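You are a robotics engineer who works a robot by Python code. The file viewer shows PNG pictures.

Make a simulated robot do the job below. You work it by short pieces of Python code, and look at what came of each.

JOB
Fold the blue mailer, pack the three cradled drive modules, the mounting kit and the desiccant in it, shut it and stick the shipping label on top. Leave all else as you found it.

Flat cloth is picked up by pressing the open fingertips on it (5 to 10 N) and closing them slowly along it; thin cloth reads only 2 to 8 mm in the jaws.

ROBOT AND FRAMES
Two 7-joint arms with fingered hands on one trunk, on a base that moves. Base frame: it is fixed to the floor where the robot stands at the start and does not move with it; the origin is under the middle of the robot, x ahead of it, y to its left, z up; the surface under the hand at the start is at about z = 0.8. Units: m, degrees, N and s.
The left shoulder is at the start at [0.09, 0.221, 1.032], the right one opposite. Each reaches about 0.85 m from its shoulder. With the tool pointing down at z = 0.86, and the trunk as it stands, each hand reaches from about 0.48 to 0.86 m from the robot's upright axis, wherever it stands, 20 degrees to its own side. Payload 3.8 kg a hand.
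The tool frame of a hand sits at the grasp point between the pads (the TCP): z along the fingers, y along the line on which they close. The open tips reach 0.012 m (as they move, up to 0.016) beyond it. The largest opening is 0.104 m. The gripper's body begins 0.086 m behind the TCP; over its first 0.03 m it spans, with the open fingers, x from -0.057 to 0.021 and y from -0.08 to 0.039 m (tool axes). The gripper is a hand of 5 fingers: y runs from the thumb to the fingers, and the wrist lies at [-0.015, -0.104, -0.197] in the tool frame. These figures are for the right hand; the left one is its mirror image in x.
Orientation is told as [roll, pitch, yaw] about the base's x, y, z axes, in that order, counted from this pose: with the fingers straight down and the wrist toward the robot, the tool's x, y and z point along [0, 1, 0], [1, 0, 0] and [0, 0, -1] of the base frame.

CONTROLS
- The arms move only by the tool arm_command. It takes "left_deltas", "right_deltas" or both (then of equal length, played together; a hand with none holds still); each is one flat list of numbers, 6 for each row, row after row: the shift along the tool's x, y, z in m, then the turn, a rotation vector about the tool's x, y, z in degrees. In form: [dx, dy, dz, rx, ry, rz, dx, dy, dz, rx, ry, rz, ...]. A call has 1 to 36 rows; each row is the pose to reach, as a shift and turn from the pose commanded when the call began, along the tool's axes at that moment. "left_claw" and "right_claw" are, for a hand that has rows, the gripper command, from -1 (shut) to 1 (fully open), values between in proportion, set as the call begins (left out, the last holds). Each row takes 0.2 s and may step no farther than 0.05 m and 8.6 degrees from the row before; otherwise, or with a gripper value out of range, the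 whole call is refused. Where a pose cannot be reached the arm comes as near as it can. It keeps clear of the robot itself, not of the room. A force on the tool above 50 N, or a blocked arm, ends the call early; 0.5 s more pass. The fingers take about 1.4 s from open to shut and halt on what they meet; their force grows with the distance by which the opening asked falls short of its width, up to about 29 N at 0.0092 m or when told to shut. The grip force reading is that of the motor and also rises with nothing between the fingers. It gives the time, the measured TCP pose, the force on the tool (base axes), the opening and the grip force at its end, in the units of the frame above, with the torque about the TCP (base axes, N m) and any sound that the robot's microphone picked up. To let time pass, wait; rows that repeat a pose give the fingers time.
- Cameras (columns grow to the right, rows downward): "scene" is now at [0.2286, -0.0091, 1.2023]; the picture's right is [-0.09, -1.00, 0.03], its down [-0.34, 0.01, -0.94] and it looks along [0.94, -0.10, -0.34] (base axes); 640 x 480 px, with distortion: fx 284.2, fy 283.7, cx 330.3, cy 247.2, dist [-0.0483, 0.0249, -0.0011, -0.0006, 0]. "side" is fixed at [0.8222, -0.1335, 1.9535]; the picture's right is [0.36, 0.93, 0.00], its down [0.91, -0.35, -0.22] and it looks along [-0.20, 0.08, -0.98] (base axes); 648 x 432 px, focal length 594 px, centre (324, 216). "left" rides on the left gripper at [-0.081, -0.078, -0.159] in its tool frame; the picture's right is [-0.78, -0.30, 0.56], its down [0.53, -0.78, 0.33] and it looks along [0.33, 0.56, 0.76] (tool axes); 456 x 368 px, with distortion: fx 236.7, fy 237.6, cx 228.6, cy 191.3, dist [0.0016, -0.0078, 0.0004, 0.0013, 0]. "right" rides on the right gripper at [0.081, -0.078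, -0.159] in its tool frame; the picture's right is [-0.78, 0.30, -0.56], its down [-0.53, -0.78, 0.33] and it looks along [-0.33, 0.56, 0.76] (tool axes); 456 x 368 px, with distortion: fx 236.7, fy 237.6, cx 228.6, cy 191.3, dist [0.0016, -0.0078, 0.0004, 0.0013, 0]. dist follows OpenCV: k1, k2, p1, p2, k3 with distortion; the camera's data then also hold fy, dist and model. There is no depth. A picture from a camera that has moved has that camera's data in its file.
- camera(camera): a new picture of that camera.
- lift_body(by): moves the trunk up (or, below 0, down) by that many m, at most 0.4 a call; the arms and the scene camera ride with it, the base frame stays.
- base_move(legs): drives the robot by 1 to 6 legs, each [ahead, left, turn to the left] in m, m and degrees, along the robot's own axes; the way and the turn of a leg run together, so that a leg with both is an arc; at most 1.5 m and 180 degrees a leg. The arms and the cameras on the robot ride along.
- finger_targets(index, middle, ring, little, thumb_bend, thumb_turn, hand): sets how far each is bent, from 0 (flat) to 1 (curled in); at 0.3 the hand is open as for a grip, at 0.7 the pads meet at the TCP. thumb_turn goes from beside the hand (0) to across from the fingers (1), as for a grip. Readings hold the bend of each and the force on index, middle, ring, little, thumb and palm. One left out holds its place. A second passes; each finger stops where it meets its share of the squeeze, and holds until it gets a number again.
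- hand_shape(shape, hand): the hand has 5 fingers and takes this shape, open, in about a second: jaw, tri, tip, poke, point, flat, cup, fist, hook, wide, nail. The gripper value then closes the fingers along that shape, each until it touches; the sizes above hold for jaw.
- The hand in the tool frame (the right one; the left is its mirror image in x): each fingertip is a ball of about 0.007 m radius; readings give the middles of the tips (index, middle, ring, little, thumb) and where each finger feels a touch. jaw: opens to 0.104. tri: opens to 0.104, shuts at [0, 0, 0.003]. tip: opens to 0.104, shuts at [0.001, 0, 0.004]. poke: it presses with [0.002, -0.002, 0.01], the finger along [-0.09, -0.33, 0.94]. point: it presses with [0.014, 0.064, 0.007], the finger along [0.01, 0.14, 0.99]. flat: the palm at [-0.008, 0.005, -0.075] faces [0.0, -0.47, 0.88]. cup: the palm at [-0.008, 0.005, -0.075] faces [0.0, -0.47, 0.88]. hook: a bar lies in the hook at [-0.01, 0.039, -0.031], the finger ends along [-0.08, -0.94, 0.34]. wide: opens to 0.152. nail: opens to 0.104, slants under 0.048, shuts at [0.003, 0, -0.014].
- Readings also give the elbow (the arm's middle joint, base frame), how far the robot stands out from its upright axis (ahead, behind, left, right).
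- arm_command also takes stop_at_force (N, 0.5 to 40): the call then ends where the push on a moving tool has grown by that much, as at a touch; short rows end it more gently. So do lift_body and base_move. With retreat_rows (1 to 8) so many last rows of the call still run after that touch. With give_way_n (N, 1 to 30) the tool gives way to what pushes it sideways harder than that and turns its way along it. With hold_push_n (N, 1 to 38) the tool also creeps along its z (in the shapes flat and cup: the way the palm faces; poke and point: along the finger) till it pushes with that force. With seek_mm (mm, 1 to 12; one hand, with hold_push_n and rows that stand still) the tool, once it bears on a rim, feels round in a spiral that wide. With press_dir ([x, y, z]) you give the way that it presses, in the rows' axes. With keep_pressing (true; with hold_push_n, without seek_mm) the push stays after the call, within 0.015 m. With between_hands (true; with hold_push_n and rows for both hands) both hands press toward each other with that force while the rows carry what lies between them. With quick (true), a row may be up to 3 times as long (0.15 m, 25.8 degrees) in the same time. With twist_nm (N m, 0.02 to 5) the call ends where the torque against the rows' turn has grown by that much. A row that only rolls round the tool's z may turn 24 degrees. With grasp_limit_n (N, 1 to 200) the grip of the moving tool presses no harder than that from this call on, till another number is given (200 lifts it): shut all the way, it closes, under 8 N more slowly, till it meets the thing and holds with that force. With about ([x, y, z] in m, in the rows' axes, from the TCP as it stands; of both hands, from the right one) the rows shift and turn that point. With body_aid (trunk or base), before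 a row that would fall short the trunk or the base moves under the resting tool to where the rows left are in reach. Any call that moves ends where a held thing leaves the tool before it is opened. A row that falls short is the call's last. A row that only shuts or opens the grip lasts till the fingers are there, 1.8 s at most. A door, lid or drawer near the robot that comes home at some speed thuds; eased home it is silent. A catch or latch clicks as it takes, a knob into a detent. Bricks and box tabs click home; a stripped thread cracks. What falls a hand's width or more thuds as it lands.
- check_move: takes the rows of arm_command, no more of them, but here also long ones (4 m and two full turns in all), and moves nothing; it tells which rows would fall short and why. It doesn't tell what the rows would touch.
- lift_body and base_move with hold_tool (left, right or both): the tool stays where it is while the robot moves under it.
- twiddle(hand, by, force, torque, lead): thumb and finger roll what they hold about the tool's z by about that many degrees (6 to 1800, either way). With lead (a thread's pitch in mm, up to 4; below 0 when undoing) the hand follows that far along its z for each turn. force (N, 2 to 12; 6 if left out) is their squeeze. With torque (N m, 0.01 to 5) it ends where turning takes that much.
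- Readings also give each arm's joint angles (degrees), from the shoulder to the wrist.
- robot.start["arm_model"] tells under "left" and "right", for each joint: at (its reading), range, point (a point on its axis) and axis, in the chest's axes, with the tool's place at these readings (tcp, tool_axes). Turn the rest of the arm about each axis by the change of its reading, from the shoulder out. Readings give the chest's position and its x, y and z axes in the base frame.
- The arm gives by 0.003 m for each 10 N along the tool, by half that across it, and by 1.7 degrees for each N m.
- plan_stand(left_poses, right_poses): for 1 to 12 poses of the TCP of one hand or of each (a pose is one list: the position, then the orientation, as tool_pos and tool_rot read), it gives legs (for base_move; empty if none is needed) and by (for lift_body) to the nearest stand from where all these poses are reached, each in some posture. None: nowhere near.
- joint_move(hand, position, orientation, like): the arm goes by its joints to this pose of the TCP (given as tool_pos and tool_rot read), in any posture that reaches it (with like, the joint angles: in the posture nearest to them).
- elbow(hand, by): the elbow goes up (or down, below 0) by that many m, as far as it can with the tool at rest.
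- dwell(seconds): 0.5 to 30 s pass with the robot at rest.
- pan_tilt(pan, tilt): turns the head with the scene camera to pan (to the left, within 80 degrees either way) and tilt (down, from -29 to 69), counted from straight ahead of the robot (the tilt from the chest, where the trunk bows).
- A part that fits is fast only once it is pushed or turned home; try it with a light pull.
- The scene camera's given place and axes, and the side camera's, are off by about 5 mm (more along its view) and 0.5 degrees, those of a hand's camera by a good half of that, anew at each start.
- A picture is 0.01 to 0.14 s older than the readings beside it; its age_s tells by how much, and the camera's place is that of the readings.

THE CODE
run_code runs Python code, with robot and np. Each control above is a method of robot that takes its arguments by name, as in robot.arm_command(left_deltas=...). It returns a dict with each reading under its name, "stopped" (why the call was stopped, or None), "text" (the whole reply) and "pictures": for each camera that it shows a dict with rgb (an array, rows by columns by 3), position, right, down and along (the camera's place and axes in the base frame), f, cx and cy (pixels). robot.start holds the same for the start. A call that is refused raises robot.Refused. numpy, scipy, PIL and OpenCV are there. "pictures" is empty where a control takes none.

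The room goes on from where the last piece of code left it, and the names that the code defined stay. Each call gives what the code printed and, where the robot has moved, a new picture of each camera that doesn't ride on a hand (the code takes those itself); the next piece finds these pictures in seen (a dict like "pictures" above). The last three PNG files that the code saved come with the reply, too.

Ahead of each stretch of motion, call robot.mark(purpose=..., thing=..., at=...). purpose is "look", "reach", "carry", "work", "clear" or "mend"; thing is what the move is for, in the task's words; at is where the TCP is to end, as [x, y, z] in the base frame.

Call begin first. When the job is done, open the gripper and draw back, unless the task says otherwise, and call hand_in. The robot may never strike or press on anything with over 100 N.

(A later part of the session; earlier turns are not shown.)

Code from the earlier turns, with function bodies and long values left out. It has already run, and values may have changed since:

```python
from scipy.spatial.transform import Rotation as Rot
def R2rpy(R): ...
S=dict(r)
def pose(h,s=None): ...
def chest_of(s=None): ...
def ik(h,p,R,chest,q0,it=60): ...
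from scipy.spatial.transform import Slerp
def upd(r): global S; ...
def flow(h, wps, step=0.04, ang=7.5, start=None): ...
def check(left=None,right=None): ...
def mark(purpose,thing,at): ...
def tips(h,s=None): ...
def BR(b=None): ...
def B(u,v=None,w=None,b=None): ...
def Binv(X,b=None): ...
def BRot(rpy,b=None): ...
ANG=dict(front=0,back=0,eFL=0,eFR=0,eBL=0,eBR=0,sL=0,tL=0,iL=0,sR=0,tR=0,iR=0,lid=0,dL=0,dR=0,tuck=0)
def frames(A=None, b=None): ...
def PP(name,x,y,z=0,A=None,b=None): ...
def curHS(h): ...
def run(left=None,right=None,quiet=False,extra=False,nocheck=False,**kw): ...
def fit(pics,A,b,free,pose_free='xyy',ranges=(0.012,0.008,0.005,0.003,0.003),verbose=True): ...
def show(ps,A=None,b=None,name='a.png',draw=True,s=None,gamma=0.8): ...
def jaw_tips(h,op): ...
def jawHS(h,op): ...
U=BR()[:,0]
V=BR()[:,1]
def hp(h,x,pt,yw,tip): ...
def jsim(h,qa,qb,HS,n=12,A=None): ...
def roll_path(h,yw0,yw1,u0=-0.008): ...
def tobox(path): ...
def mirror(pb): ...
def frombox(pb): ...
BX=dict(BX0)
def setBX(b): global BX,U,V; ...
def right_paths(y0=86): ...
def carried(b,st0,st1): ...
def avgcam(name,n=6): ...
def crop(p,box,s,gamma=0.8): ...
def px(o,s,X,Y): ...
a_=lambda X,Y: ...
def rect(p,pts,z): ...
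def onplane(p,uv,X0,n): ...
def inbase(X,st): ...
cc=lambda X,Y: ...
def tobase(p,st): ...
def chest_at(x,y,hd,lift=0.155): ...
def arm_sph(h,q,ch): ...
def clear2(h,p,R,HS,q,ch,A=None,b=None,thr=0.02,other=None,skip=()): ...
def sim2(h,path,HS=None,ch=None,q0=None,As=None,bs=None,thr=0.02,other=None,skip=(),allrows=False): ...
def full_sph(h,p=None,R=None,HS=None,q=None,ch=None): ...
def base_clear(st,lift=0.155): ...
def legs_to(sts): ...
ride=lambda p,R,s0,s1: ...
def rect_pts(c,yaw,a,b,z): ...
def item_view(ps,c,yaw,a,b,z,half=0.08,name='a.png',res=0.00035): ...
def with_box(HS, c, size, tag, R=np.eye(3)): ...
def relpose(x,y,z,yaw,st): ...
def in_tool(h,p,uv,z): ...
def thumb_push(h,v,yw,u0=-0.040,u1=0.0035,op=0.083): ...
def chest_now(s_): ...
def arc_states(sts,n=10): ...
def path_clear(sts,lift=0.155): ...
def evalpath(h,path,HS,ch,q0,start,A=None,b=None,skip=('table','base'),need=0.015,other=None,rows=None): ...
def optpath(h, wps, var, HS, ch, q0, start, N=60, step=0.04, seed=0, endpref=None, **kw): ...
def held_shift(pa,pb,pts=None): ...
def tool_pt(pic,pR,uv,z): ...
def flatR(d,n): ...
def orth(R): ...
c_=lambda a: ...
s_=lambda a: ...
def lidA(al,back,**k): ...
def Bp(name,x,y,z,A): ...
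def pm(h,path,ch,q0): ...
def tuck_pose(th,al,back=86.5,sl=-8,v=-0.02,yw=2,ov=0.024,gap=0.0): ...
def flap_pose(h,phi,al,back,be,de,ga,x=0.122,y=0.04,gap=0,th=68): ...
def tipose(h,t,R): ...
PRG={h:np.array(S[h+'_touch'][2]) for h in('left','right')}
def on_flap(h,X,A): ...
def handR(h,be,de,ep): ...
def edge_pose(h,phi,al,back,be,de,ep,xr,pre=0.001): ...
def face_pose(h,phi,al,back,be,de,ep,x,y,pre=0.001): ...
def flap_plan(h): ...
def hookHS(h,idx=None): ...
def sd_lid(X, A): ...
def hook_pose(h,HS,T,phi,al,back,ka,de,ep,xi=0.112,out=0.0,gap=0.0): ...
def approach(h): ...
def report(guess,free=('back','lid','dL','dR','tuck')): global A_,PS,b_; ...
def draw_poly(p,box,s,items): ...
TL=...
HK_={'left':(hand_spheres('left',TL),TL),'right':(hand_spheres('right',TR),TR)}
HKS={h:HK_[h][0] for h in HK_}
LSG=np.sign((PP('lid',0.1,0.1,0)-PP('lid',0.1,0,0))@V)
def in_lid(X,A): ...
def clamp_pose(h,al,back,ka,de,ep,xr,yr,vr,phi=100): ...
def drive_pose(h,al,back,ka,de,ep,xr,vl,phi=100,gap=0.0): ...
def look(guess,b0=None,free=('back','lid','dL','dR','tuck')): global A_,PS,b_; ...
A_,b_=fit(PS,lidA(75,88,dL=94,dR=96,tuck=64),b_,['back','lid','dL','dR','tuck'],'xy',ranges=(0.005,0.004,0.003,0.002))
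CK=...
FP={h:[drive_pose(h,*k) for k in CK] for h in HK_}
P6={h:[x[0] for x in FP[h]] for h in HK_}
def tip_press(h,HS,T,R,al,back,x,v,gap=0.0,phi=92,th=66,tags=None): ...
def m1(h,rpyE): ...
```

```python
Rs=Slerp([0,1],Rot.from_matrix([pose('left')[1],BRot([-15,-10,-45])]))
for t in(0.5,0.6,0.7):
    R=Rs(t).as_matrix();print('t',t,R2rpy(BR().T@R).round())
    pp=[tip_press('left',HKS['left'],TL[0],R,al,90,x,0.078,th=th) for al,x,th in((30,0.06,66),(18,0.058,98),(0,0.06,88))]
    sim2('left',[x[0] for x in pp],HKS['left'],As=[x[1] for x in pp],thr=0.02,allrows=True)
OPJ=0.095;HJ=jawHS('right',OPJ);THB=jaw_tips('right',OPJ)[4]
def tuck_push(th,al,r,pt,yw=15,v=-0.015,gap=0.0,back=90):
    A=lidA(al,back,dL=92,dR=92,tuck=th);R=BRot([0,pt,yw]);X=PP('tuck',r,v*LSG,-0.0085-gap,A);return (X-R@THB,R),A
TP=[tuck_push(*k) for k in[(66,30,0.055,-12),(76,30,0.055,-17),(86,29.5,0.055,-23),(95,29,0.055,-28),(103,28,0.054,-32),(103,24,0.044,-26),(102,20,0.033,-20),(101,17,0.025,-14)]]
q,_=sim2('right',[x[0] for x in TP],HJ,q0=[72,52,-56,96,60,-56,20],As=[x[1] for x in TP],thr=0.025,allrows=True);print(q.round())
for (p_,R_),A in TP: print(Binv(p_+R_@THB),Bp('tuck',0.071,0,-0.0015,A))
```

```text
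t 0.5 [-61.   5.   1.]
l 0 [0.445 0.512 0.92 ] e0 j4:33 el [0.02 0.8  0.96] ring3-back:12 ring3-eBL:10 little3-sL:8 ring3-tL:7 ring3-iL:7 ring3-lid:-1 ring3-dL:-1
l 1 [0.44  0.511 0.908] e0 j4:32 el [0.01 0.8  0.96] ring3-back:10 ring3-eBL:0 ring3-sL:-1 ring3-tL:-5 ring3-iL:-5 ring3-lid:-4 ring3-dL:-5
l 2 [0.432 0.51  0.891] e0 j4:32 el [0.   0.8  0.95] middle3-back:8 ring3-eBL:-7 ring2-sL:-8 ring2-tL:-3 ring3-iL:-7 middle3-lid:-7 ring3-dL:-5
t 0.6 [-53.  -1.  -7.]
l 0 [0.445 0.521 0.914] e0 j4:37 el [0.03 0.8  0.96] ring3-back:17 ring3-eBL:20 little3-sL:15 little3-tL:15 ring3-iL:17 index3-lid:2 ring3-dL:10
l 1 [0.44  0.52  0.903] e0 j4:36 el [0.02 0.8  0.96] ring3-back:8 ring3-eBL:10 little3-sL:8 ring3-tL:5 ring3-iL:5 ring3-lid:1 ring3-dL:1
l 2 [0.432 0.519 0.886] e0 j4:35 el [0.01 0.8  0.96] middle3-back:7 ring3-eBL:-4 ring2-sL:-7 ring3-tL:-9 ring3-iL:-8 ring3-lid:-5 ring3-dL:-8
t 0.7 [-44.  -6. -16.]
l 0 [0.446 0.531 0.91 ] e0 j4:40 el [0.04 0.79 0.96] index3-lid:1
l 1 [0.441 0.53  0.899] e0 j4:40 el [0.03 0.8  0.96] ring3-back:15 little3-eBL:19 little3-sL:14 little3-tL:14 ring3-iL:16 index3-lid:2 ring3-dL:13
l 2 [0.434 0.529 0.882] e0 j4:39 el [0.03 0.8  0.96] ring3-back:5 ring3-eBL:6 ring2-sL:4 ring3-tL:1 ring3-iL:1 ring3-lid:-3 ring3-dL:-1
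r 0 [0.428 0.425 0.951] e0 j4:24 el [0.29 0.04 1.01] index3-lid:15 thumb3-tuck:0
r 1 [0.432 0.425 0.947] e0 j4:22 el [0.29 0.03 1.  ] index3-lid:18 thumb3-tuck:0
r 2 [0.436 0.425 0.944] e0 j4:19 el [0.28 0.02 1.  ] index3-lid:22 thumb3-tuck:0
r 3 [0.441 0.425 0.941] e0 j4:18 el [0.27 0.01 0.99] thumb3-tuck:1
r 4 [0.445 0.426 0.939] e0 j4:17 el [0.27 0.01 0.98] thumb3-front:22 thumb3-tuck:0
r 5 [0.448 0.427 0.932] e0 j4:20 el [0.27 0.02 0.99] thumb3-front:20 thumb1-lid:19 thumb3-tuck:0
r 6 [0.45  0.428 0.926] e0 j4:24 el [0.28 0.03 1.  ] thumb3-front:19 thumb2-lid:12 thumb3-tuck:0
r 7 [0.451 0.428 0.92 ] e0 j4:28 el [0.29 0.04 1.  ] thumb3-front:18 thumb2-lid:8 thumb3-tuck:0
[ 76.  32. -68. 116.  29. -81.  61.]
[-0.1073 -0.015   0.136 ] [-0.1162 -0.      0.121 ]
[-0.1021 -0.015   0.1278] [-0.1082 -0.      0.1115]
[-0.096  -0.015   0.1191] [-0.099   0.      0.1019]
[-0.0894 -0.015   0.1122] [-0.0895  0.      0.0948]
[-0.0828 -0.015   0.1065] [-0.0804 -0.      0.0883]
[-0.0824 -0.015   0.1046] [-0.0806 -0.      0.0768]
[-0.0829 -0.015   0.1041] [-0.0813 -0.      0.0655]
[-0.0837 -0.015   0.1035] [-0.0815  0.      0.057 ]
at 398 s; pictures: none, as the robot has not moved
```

```python
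ch=chest_of()
for rpE,t in(([-15,-10,-45],0.75),([-15,-10,-45],1.0),([-25,-5,-50],1.0),([-30,0,-35],1.0)):
    R=Slerp([0,1],Rot.from_matrix([pose('left')[1],BRot(rpE)]))(t).as_matrix()
    (p_,R_),A=tip_press('left',HKS['left'],TL[0],R,26,90,0.06,0.078);q,e=ik('left',p_,R_,ch,[61,46,-40,94,88,-66,-12]);oL=full_sph('left',p_,R_,HKS['left'],q)
    (p0_,R0_),A0=tip_press('left',HKS['left'],TL[0],R,2,90,0.06,0.078,th=88)
    print(rpE,t,'turn %.0f'%np.degrees(Rot.from_matrix(pose('left')[1].T@R).magnitude()),'shut:',{k:(str(v[0]),round(float(v[1]),3)) for k,v in clear2('left',p0_,R0_,HKS['left'],q,ch,A0,None,0.006).items()})
    for vv,yw in((-0.015,15),(-0.045,20)):
        o=[]
        for k in[(66,30,0.055,-12),(103,28,0.054,-32),(101,17,0.025,-14)]:
            (pp_,RR_),A=tuck_push(*k,v=vv,yw=yw);qq,e=ik('right',pp_,RR_,ch,[76,32,-68,116,29,-81,61])
            o.append({k:(str(v[0]),round(float(v[1]),3)) for k,v in clear2('right',pp_,RR_,HJ,qq,ch,A,None,-1,oL).items()})
        print('   ',vv,yw,o)
```

```text
[-15, -10, -45] 0.75 turn 96 shut: {'sL': ('little3', 0.006), 'tL': ('little3', 0.006), 'lid': ('index3', 0.002)}
    -0.015 15 [{}, {}, {}]
    -0.045 20 [{}, {}, {}]
[-15, -10, -45] 1.0 turn 127 shut: {'lid': ('index3', 0.002)}
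    -0.015 15 [{}, {}, {}]
    -0.045 20 [{}, {}, {}]
[-25, -5, -50] 1.0 turn 125 shut: {'lid': ('index3', 0.002)}
    -0.015 15 [{}, {}, {}]
    -0.045 20 [{}, {}, {}]
[-30, 0, -35] 1.0 turn 111 shut: {'lid': ('index3', 0.002)}
    -0.015 15 [{}, {}, {}]
    -0.045 20 [{}, {}, {}]
at 398 s; pictures: none, as the robot has not moved
```

```python
def m1(h,n):
    g=1 if h=='left' else -1;Rs=Slerp([0,1],Rot.from_matrix([pose(h)[1],BRot([-15*g,-10,-45*g])]));o=[]
    for i in range(1,n+1):
        f=i/13;t=0.75*f;al=np.interp(f,[0,0.25,0.5,0.75,1],[50,43,36,32,30]);x=np.interp(f,[0,0.5,1],[0.106,0.088,0.062]);v=np.interp(f,[0,0.5,1],[0.095,0.087,0.078])
        o.append(tip_press(h,HKS[h],HK_[h][1][0],Rs(t).as_matrix(),al,90,x,g*v))
    return o
pl=m1('left',13);pr=m1('right',6)
RF=(B(-0.075,-0.09,0.215),BRot([14,-8,18]))
pr2=flow('right',[(pr[-1][0][0]+[0,0,0.016]-0.008*V,Slerp([0,1],Rot.from_matrix([pr[-1][0][1],RF[1]]))(0.2).as_matrix()),RF],start=pr[-1][0],ang=8.2)
PR=[x[0] for x in pr]+pr2;PL=[x[0] for x in pl];print(len(PR),len(PL))
n=max(len(PR),len(PL));PL+=[PL[-1]]*(n-len(PL));PR+=[PR[-1]]*(n-len(PR));AA=[x[1] for x in pl]+[pl[-1][1]]*(n-13)
q=S['left_joint angles'];oth=[]
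for p_,R_ in PL:q,e=ik('left',p_,R_,ch,q);oth.append(full_sph('left',p_,R_,HKS['left'],q))
sim2('left',PL,HKS['left'],As=AA,thr=0.006);q,_=sim2('right',PR,HKS['right'],As=AA,thr=0.012,other=oth,allrows=True);print(q.round())
```

```text
15 13
l 0 [0.453 0.503 1.003] e0 j4:16 el [0.02 0.75 0.9 ] middle3-lid:-1 ring3-dL:-4
l 1 [0.446 0.503 0.993] e0 j4:17 el [0.01 0.76 0.91] middle3-lid:-0 ring3-dL:-1
l 2 [0.439 0.502 0.982] e0 j4:17 el [-0.    0.78  0.92] middle3-lid:0 middle3-dL:0
l 3 [0.434 0.503 0.971] e0 j4:19 el [-0.01  0.79  0.93] middle3-lid:1 middle3-dL:1
l 4 [0.431 0.505 0.962] e0 j4:20 el [-0.01  0.79  0.94] index3-lid:2 middle3-dL:3
l 5 [0.428 0.507 0.953] e0 j4:22 el [-0.01  0.8   0.95] index3-lid:2 ring3-dL:4
l 6 [0.428 0.51  0.945] e0 j4:25 el [-0.    0.8   0.95] index3-lid:2 ring3-dL:4
l 7 [0.429 0.513 0.938] e0 j4:27 el [0.   0.8  0.96] index3-lid:2 ring3-dL:3
l 8 [0.431 0.517 0.931] e0 j4:30 el [0.01 0.8  0.96] index3-lid:1 ring3-dL:5
l 9 [0.433 0.521 0.924] e0 j4:33 el [0.02 0.8  0.96] index3-lid:2
l 10 [0.437 0.526 0.919] e0 j4:36 el [0.03 0.8  0.96] index3-lid:2
l 11 [0.441 0.531 0.914] e0 j4:39 el [0.04 0.79 0.96] index3-lid:1
l 12 [0.446 0.535 0.91 ] e0 j4:42 el [0.05 0.79 0.96] index3-lid:2
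l 13 [0.446 0.535 0.91 ] e0 j4:42 el [0.05 0.79 0.96] index3-lid:2
l 14 [0.446 0.535 0.91 ] e0 j4:42 el [0.05 0.79 0.96] index3-lid:2
r 0 [0.478 0.362 1.003] e0 j4:15 el [ 0.19 -0.07  0.95] middle3-lid:-0 ring3-dR:-4
r 1 [0.471 0.36  0.993] e0 j4:15 el [ 0.18 -0.08  0.96] middle3-lid:0 ring3-dR:-1
r 2 [0.465 0.358 0.982] e0 j4:16 el [ 0.18 -0.09  0.97] middle3-lid:1 middle3-dR:1
r 3 [0.46  0.356 0.971] e0 j4:17 el [ 0.17 -0.1   0.98] middle3-lid:1 middle3-dR:1
r 4 [0.457 0.353 0.961] e0 j4:18 el [ 0.17 -0.11  0.99] index3-lid:1 middle3-dR:3
r 5 [0.456 0.35  0.953] e0 j4:20 el [ 0.18 -0.11  1.  ] index3-lid:1 ring3-dR:5
r 6 [0.457 0.345 0.962] e0 j4:21 el [ 0.18 -0.11  1.01] 
r 7 [0.457 0.342 0.97 ] e0 j4:21 el [ 0.19 -0.11  1.02] 
r 8 [0.456 0.34  0.978] e0 j4:22 el [ 0.2  -0.11  1.03] 
r 9 [0.454 0.338 0.985] e0 j4:22 el [ 0.2  -0.1   1.03] 
r 10 [0.45  0.337 0.992] e0 j4:22 el [ 0.21 -0.1   1.04] 
r 11 [0.445 0.335 0.999] e0 j4:22 el [ 0.22 -0.09  1.04] 
r 12 [0.439 0.334 1.005] e0 j4:21 el [ 0.23 -0.08  1.05] 
r 13 [0.432 0.334 1.011] e0 j4:20 el [ 0.24 -0.08  1.06] 
r 14 [0.424 0.334 1.016] e0 j4:19 el [ 0.24 -0.07  1.06] 
[ 83.  56. -55. 125.  68. -72.  52.]
at 398 s; pictures: none, as the robot has not moved
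```

```python
mark('work','lid of the mailer',PL[-1][0])
r=run(left=PL,right=PR,extra=True)
look([lidA(40,90,dL=90,dR=90,tuck=66),lidA(31,90,dL=90,dR=90,tuck=66)],free=('back','lid','tuck','front'))
```

```text
t 401.4 stopped: None
  > left joints allow a turn about the tool's z of: [110.0, -180.0]
  > right joints allow a turn about the tool's z of: [130.0, -200.0]
  left [0.4485, 0.5332, 0.9101] [-39.8, -8.3, -11.3] F [0.5, 1.1, 2.6] T [-0.05, -0.14, 0.07] op 0.1436 g 1.7 ff [2.9, 0.1, 0.0, 0.1, 0.0, 0.0] q [48.9, 49.1, -34.1, 101.9, 88.5, -53.6, 16.3]
    bend [0.24, 0.0, 0.0, 0.0, 0.34, 0.07] tips [[-0.0065, 0.0664, -0.0008], [0.0112, 0.106, -0.0188], [0.034, 0.0983, -0.0239], [0.0586, 0.0807, -0.0472], [-0.1079, -0.0323, -0.0732]]
  right [0.4216, 0.3351, 1.0161] [14.3, -8.6, 28.2] F [-1.3, 0.2, 0.9] T [-0.01, -0.01, 0.01] op 0.1412 g 0.0 ff [0.0, 0.0, 0.1, 0.1, 0.0, 0.0] q [82.0, 55.9, -54.2, 125.6, 67.3, -71.8, 52.1]
    bend [0.29, 0.0, 0.0, 0.0, 0.34, 0.06] tips [[0.0065, 0.0609, 0.0016], [-0.0097, 0.1067, -0.0199], [-0.032, 0.097, -0.0241], [-0.0476, 0.0769, -0.0492], [0.1075, -0.0321, -0.0736]]
[2.9, 0.1, 0.0, 0.1, 0.0, 0.0] [[-0.0042, 0.0634, 0.0032], None, None, None, None] [0.7 1.  2.6]
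[0.0, 0.0, 0.1, 0.1, 0.0, 0.0] [None, None, None, None, None] [-1.2  0.4  0.9]
c [0.4833 0.4362 0.801 ] yaw 10.14 tilt [0. 0. 0.] {'back': 90.4, 'lid': 49.5, 'tuck': 67.6, 'front': 85.4} n [261, 273] med 0.39
c [0.4833 0.436  0.801 ] yaw 10.34 tilt [0. 0. 0.] {'back': 90.1, 'lid': 60.3, 'tuck': 64.7, 'front': 85.3} n [241, 252] med 0.48
at 401 s; pictures: scene, side, g.png, f.png
```

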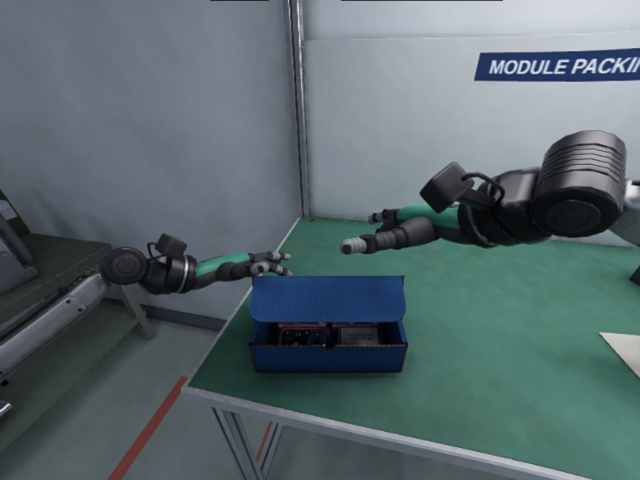

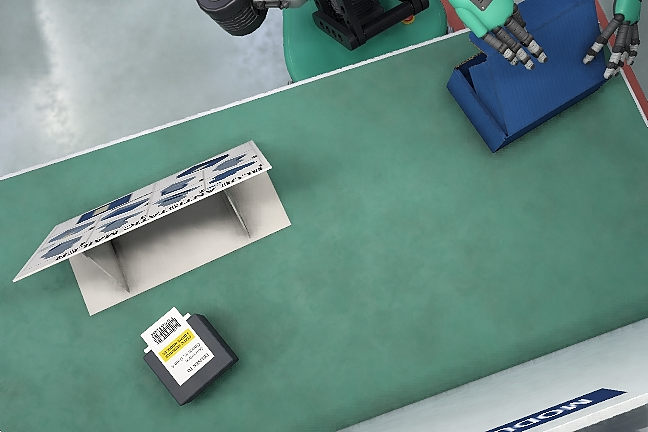

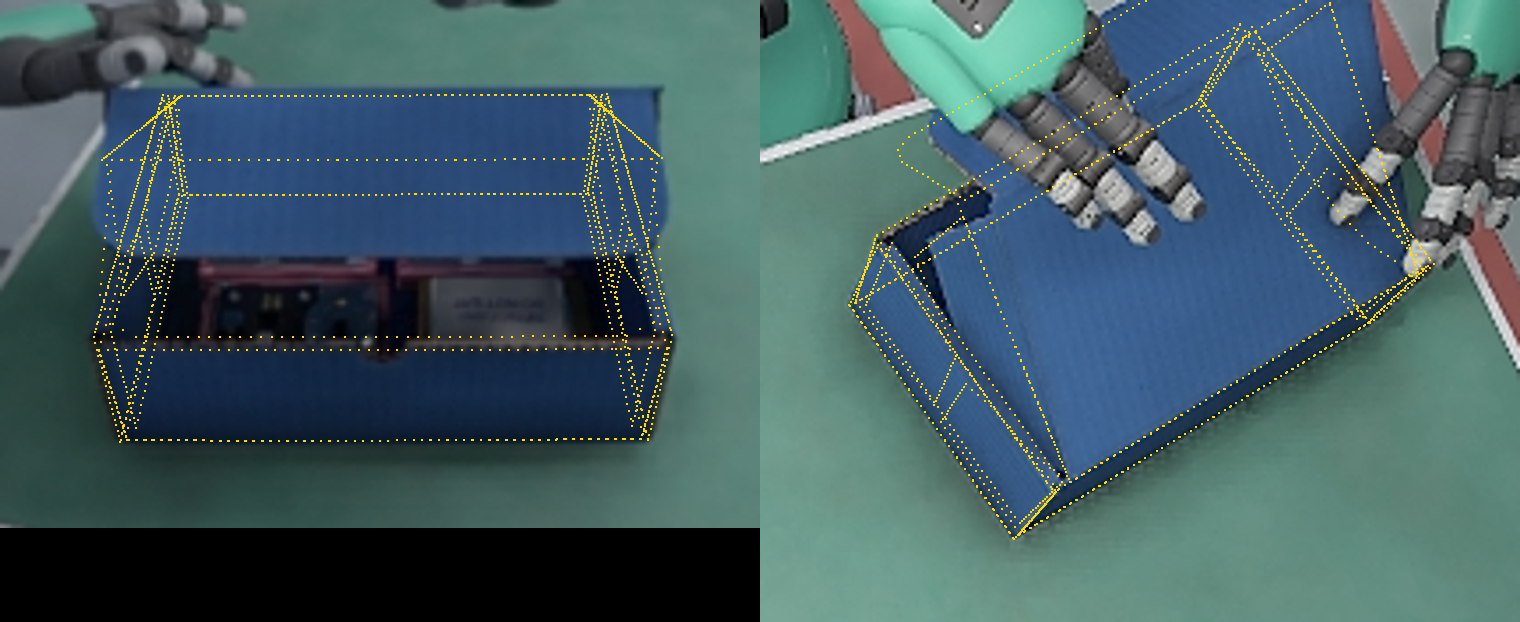

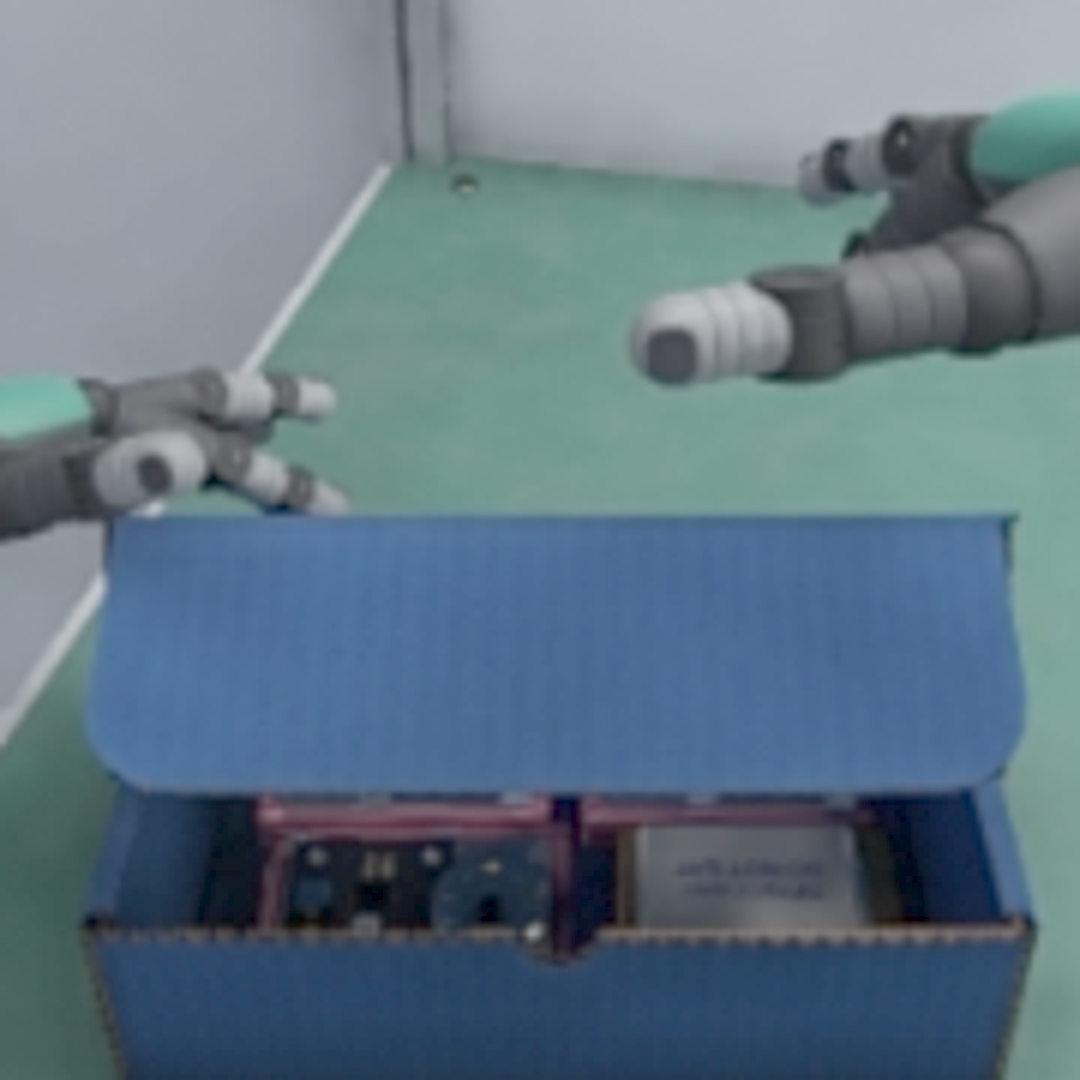

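```python
PS=[avgcam('scene',4),avgcam('side',4),avgcam('left',3),avgcam('right',3)]
A_,b_=fit(PS,lidA(40,90,dL=90,dR=90,tuck=66),BX,['back','lid','tuck','front'],'xy',ranges=(0.008,0.005,0.003,0.003))
show(PS[2:],A_,b_,name='f.png');show(PS[:2],A_,b_,name='g.png')
print(S['left_finger forces'],S['left_bend'],S['left_fingertips'])
```

```text
c [0.4836 0.4359 0.801 ] yaw 10.07 tilt [0. 0. 0.] {'back': 90.9, 'lid': 49.2, 'tuck': 62.7, 'front': 86.1} n [260, 263, 96, 164] med 0.48
[2.9, 0.1, 0.0, 0.1, 0.0, 0.0] [0.24, 0.0, 0.0, 0.0, 0.34, 0.07] [[-0.0065, 0.0664, -0.0008], [0.0112, 0.106, -0.0188], [0.034, 0.0983, -0.0239], [0.0586, 0.0807, -0.0472], [-0.1079, -0.0323, -0.0732]]
at 401 s; pictures: f.png, g.png
```

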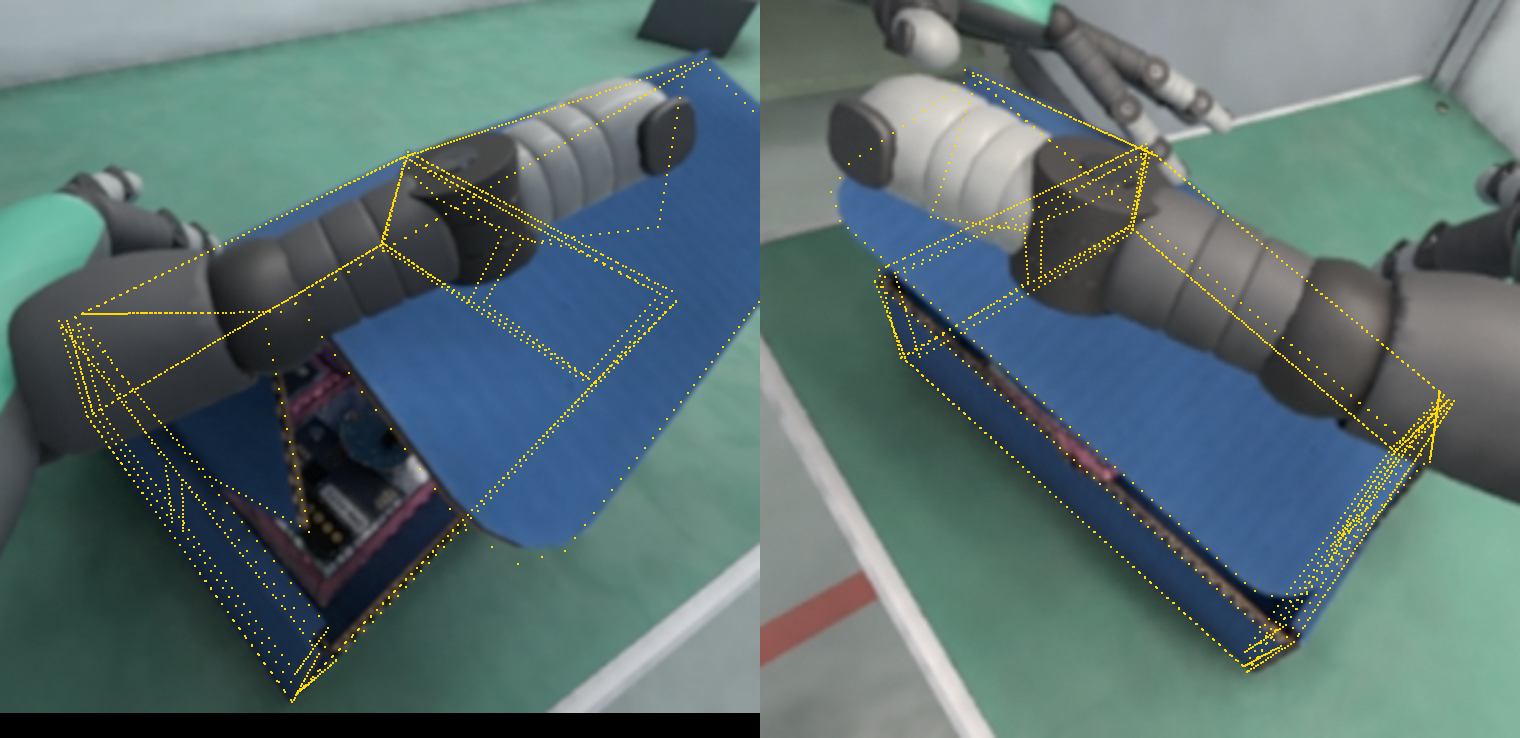

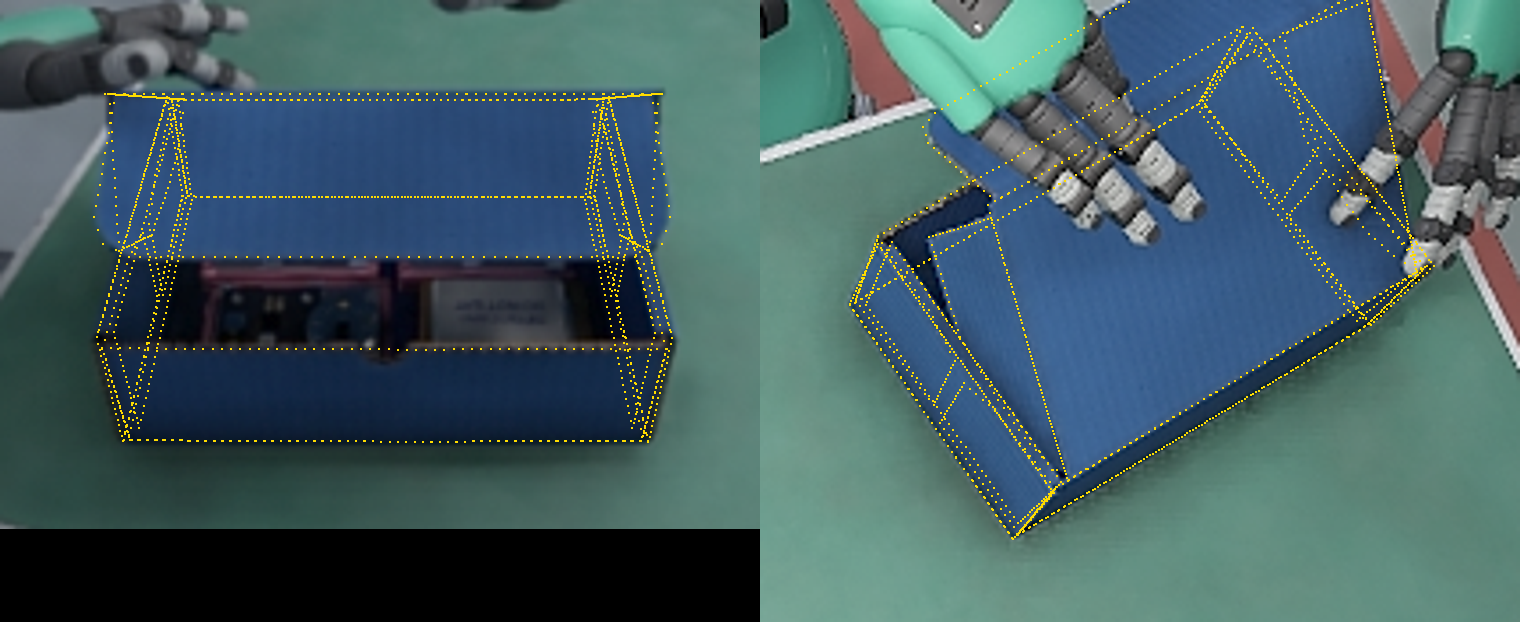

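```python
setBX(b_)
print([k for k in S.keys()])
print(S['text'][:1500])
print(OPJ,THB)
tl=tips('left');print('left tips in lid',in_lid(tl,A_).round(4))
print('left tips box',np.array([Binv(t) for t in tl]).round(4))
print(S['left_touch'])
```

```text
['stopped', 'text', 'clock', 'left_tool_pos', 'left_tool_rot', 'left_contact_force', 'left_ft_torque', 'left_opening', 'left_grip_force', 'left_shape', 'left_bend', 'left_finger forces', 'left_fingertips', 'left_joint angles', 'left_elbow', 'right_tool_pos', 'right_tool_rot', 'right_contact_force', 'right_ft_torque', 'right_opening', 'right_grip_force', 'right_shape', 'right_bend', 'right_finger forces', 'right_fingertips', 'right_joint angles', 'right_elbow', 'trunk travel left (down, up)', 'robot x, y, heading', 'stands out', 'chest position', 'chest axes', 'head pan, tilt', 'pictures', 'right hand out of reach, approached as far as the arm can', "left joints allow a turn about the tool's z of", "right joints allow a turn about the tool's z of", 'taken', 'left_mean force', 'left_still pressing with', 'left_touch', 'right_mean force', 'right_touch', 'cut short', 'right_still pressing with', 'stopped in row 4 (right hand)', 'stopped in row 10 (left hand)', 'left hand out of reach, approached as far as the arm can', 'heard', 'stopped in row 3 (left hand)', 'stopped in row 2 (right hand)', 'stopped in row 4 (left hand)', 'stopped in row 1 (right hand)']
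clock: 401.4
left_tool_pos: [0.4485, 0.5332, 0.9101]
left_tool_rot: [-39.8, -8.3, -11.3]
left_contact_force: [0.5, 1.1, 2.6]
left_ft_torque: [-0.05, -0.14, 0.07]
left_opening: 0.1436
left_grip_force: 1.7
left_shape: fingers
left_bend: [0.24, 0.0, 0.0, 0.0, 0.34, 0.07]
left_finger forces: [2.9, 0.1, 0.0, 0.1, 0.0, 0.0]
left_fingertips: [[-0.0065, 0.0664, -0.0008], [0.0112, 0.106, -0.0188], [0.034, 0.0983, -0.0239], [0.0586, 0.0807, -0.0472], [-0.1079, -0.0323, -0.0732]]
left_touch: [[-0.0042, 0.0634, 0.0032], -, -, -, -]
left_joint angles: [48.9, 49.1, -34.1, 101.9, 88.5, -53.6, 16.3]
left_elbow: [0.0501, 0.7846, 0.959]
right_tool_pos: [0.4216, 0.3351, 1.0161]
right_tool_rot: [14.3, -8.6, 28.2]
right_contact_force: [-1.3, 0.2, 0.9]
right_ft_torque: [-0.01, -0.01, 0.01]
right_opening: 0.1412
right_grip_force: 0.0
right_shape: fingers
right_bend: [0.29, 0.0, 0.0, 0.0, 0.34, 0.06]
right_finger forces: [0.0, 0.0, 0.1, 0.1, 0.0, 0.0]
right_fingertips: [[0.0065, 0.0609, 0.0016], [-0.0097, 0.1067, -0.0199], [-0.032, 0.097, -0.0241], [-0.0476, 0.0769, -0.0492], [0.1075, -0.0321, -0.0736]]
right_joint angles: [82.0, 55.9, -54.2, 125.6, 67.3, -71.8, 52.1]
right_elbow: [0.2424, -0.0711, 1.062]
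left joints allow a turn about the tool's z of: [110.0, -180.0]
right joints allow a turn about the tool's z of: [130.0, -200.0]
trunk travel left (down, up): [-0.184, 0.272]
robot x, y, heading: [-0.0837, 0.3253, 10.6]
stands out: [0.673, 0.39, 0.511, 0.524]
chest position: [-0.0548, 0.3297, 1.110
0.095 [ 0.     -0.0555  0.0021]
left tips in lid [[ 0.0601 -0.007   0.0741]
 [ 0.0306 -0.0423  0.0833]
 [ 0.0217 -0.0346  0.1049]
 [ 0.0246 -0.0316  0.1429]
 [ 0.2185 -0.0114  0.0866]]
left tips box [[ 0.0413  0.0741  0.1234]
 [ 0.0866  0.0833  0.1316]
 [ 0.0885  0.1049  0.1199]
 [ 0.0843  0.1429  0.1195]
 [-0.0773  0.0866  0.2284]]
[[-0.0042, 0.0634, 0.0032], None, None, None, None]
at 401 s; pictures: none, as the robot has not moved
```

```python
def hinge_pose(p,R,d,A=None,rot=1.0):
    # carry the left tool round the lid's hinge by d degrees toward closed (rot: share of the turn taken by the hand)
    A=A or A_;F=frames(A)['lid'];o=F[:3,3];ax=V
    Q=Rot.from_rotvec(-np.radians(d)*ax).as_matrix();Q2=Rot.from_rotvec(-np.radians(d*rot)*ax).as_matrix()
    T=np.array(S['left_fingertips'][0]);X=p+R@T;X2=o+Q@(X-o);R2=Q2@R
    return X2-R2@T,R2
pL,RL=pose('left');HL=curHS('left')
seq=[(66,33,.055,-12),(76,32,.055,-17),(86,31,.055,-23),(95,30,.055,-28),(103,29,.054,-32),(103,24,.044,-26),(102,20,.033,-20),(101,17,.025,-14)]
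for rot in(0,0.5):
  print('rot',rot)
  Lp=[hinge_pose(pL,RL,40-s[1],rot=rot) for s in seq];Rp=[tuck_push(*s)[0] for s in seq];As=[tuck_push(*s)[1] for s in seq]
  print([Binv(p+R@np.array(S['left_fingertips'][0])).round(3) for p,R in Lp][::3])
  sim2('left',Lp,HL,As=As,thr=0.012,allrows=True)
HJ=jawHS('right',OPJ)
sim2('right',Rp,HJ,As=As,thr=0.012,allrows=True)
for (p,R),A,s in zip(Rp,As,seq): print(s,'thumb',Binv(p+R@THB).round(4),'tuck tip',Binv(PP('tuck',0.071,0,0,A)).round(4),'fingers in lid',in_lid(p+jaw_tips('right',OPJ)[:4]@R.T,A)[:,:2].round(3).tolist())
```

```text
rot 0
[array([0.036, 0.074, 0.118]), array([0.034, 0.074, 0.116]), array([0.029, 0.074, 0.107])]
l 0 [0.444 0.532 0.905] e0 j4:41 el [0.04 0.79 0.96] index3-lid:-2
l 1 [0.443 0.532 0.904] e0 j4:41 el [0.04 0.79 0.96] index3-lid:-2
l 2 [0.442 0.532 0.903] e0 j4:41 el [0.04 0.79 0.96] index3-lid:-2
l 3 [0.442 0.532 0.902] e0 j4:41 el [0.04 0.79 0.96] index3-lid:-2
l 4 [0.441 0.532 0.901] e0 j4:41 el [0.04 0.79 0.96] index3-lid:-2
l 5 [0.438 0.531 0.897] e0 j4:40 el [0.04 0.79 0.96] index3-lid:-2
l 6 [0.436 0.531 0.893] e0 j4:40 el [0.03 0.79 0.95] index3-lid:-2
l 7 [0.435 0.531 0.89 ] e0 j4:40 el [0.03 0.79 0.95] index3-lid:-1 ring3-dL:11
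rot 0.5
[array([0.036, 0.074, 0.118]), array([0.034, 0.074, 0.116]), array([0.029, 0.074, 0.107])]
l 0 [0.445 0.532 0.901] e0 j4:40 el [0.04 0.79 0.95] index3-lid:-2 thumb1-tuck:9 thumb1-dL:10
l 1 [0.444 0.532 0.9  ] e0 j4:40 el [0.03 0.79 0.95] index3-lid:-2 thumb1-tuck:10 thumb1-dL:11
l 2 [0.444 0.532 0.898] e0 j4:40 el [0.03 0.79 0.95] index3-lid:-2 thumb1-tuck:10 thumb1-dL:11
l 3 [0.443 0.532 0.897] e0 j4:39 el [0.03 0.79 0.95] index3-lid:-2 thumb1-tuck:11 thumb1-dL:11
l 4 [0.443 0.532 0.896] e0 j4:39 el [0.03 0.79 0.95] index3-lid:-2 thumb1-tuck:11 thumb1-dL:12
l 5 [0.441 0.532 0.889] e0 j4:38 el [0.02 0.79 0.95] index3-lid:-2
l 6 [0.44  0.532 0.883] e0 j4:37 el [0.02 0.79 0.95] index3-lid:-2
l 7 [0.439 0.531 0.879] e0 j4:37 el [0.01 0.79 0.94] index3-lid:-1
r 0 [0.433 0.426 0.961] e0 j4:25 el [0.3  0.03 1.05] thumb3-tuck:0
r 1 [0.435 0.426 0.954] e0 j4:23 el [0.29 0.02 1.04] thumb3-tuck:1
r 2 [0.438 0.426 0.948] e0 j4:20 el [0.29 0.01 1.03] thumb3-tuck:1
r 3 [0.442 0.426 0.944] e0 j4:18 el [0.28 0.01 1.02] thumb3-tuck:1
r 4 [0.447 0.426 0.942] e0 j4:18 el [0.28 0.   1.02] thumb3-tuck:1
r 5 [0.45  0.427 0.932] e0 j4:21 el [0.28 0.01 1.02] thumb3-tuck:0
r 6 [0.451 0.428 0.926] e0 j4:24 el [0.29 0.02 1.03] thumb3-tuck:1
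r 7 [0.452 0.429 0.92 ] e0 j4:28 el [0.29 0.03 1.03] thumb2-lid:8 thumb3-tuck:0
(66, 33, 0.055, -12) thumb [-0.1041 -0.015   0.146 ] tuck tip [-0.1129  0.      0.1302] fingers in lid [[0.12, -0.027], [0.116, -0.029], [0.114, -0.035], [0.126, -0.049]]
(76, 32, 0.055, -17) thumb [-0.1003 -0.015   0.1343] tuck tip [-0.106   0.      0.1171] fingers in lid [[0.117, -0.028], [0.113, -0.03], [0.111, -0.036], [0.123, -0.048]]
(86, 31, 0.055, -23) thumb [-0.0949 -0.015   0.1238] tuck tip [-0.0971 -0.      0.1058] fingers in lid [[0.115, -0.032], [0.111, -0.033], [0.11, -0.039], [0.122, -0.05]]
(95, 30, 0.055, -28) thumb [-0.0888 -0.015   0.1152] tuck tip [-0.0878  0.      0.0972] fingers in lid [[0.113, -0.035], [0.108, -0.036], [0.107, -0.042], [0.121, -0.051]]
(103, 29, 0.054, -32) thumb [-0.0823 -0.015   0.1094] tuck tip [-0.0788  0.      0.0908] fingers in lid [[0.11, -0.039], [0.105, -0.041], [0.105, -0.046], [0.118, -0.054]]
(103, 24, 0.044, -26) thumb [-0.0824 -0.015   0.1046] tuck tip [-0.0792  0.      0.0765] fingers in lid [[0.095, -0.037], [0.091, -0.038], [0.089, -0.043], [0.101, -0.055]]
(102, 20, 0.033, -20) thumb [-0.0829 -0.015   0.1041] tuck tip [-0.0798 -0.      0.0653] fingers in lid [[0.085, -0.034], [0.081, -0.035], [0.078, -0.04], [0.088, -0.054]]
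(101, 17, 0.025, -14) thumb [-0.0837 -0.015   0.1035] tuck tip [-0.0801 -0.      0.0568] fingers in lid [[0.078, -0.028], [0.073, -0.029], [0.07, -0.034], [0.078, -0.049]]
at 401 s; pictures: none, as the robot has not moved
```

```python
pre,Apre=tuck_push(66,33,0.053,-12,gap=0.007)
pR,RR=pose('right')
mid=((pR+pre[0])/2+np.array([0,0,0.012])-0.006*U,Slerp([0,1],Rot.from_matrix([RR,pre[1]]))(0.55).as_matrix())
Rp=flow('right',[mid,pre],step=0.025,ang=6)
n=len(Rp);Lp=[hinge_pose(pL,RL,7*min(1,(i+1)/(n-1)),rot=0) for i in range(n)]
As=[lidA(40-7*min(1,(i+1)/(n-1))*0.7,90.5,dL=92,dR=92,tuck=64) for i in range(n)]
q,w=sim2('right',Rp,jawHS('right',0.104),As=As,thr=0.015,allrows=True)
print(w,n)
if w>-0.001:
    mark('reach','blue mailer lid tuck',pre[0])
    upd(robot.hand_shape(shape='jaw',hand='right'))
    run(left=Lp,right=Rp,right_claw=2*OPJ/0.104-1,extra=True)
    look([lidA(33,90,dL=92,dR=92,tuck=65)],free=('back','lid','tuck','front'))
```

```text
r 0 [0.42  0.356 1.012] e0 j4:18 el [ 0.26 -0.05  1.06] 
r 1 [0.42  0.376 1.005] e0 j4:19 el [ 0.28 -0.03  1.06] 
r 2 [0.421 0.395 0.995] e0 j4:21 el [ 0.29 -0.    1.06] 
r 3 [0.425 0.411 0.982] e0 j4:23 el [0.29 0.02 1.06] 
r 4 [0.43  0.425 0.968] e0 j4:25 el [0.3  0.03 1.05] thumb3-tuck:2
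0.0019272830017773917 5
t 403.7 stopped: None
  > left joints allow a turn about the tool's z of: [110.0, -180.0]
  > right joints allow a turn about the tool's z of: [110.0, -220.0]
  left [0.4434, 0.5314, 0.9034] [-39.8, -8.4, -11.3] F [2.6, -0.1, 4.2] T [-0.04, -0.2, 0.08] op 0.1441 g 1.5 ff [3.6, 0.0, 0.0, 0.0, 0.0, 0.0] q [47.5, 49.8, -33.8, 102.9, 88.6, -52.7, 16.0]
    bend [0.23, 0.0, 0.0, 0.0, 0.34, 0.07] tips [[-0.0057, 0.068, -0.0019], [0.0112, 0.106, -0.0188], [0.034, 0.0983, -0.0239], [0.0586, 0.0807, -0.0472], [-0.1079, -0.0323, -0.0732]]
  right [0.4296, 0.4251, 0.9669] [-0.1, -12.0, 25.0] F [-0.1, -0.5, -0.4] T [-0.05, 0.01, -0.01] op 0.0959 g 0.0 ff [0.0, 0.0, 0.1, 0.0, 0.7, 0.0] q [87.4, 32.9, -70.8, 119.0, 40.6, -85.3, 64.4]
    bend [0.33, 0.33, 0.33, 0.33, 0.33, 0.98] tips [[0.0057, 0.0542, 0.0039], [-0.0108, 0.0546, 0.0041], [-0.0275, 0.0552, 0.0001], [-0.043, 0.0555, -0.0185], [0.0004, -0.0561, 0.0028]]
[3.6, 0.0, 0.0, 0.0, 0.0, 0.0] [[-0.0041, 0.0638, 0.0019], None, None, None, None] [ 2.5 -0.6  4.2]
[0.0, 0.0, 0.1, 0.0, 0.7, 0.0] [None, None, None, None, [-0.0006, -0.0539, 0.009]] [-0.2 -0.5 -0.4]
c [0.4832 0.4364 0.801 ] yaw 10.16 tilt [0. 0. 0.] {'back': 90.3, 'lid': 55.3, 'tuck': 62.8, 'front': 85.3} n [170, 303] med 0.45
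at 404 s; pictures: scene, side, g.png, f.png
```

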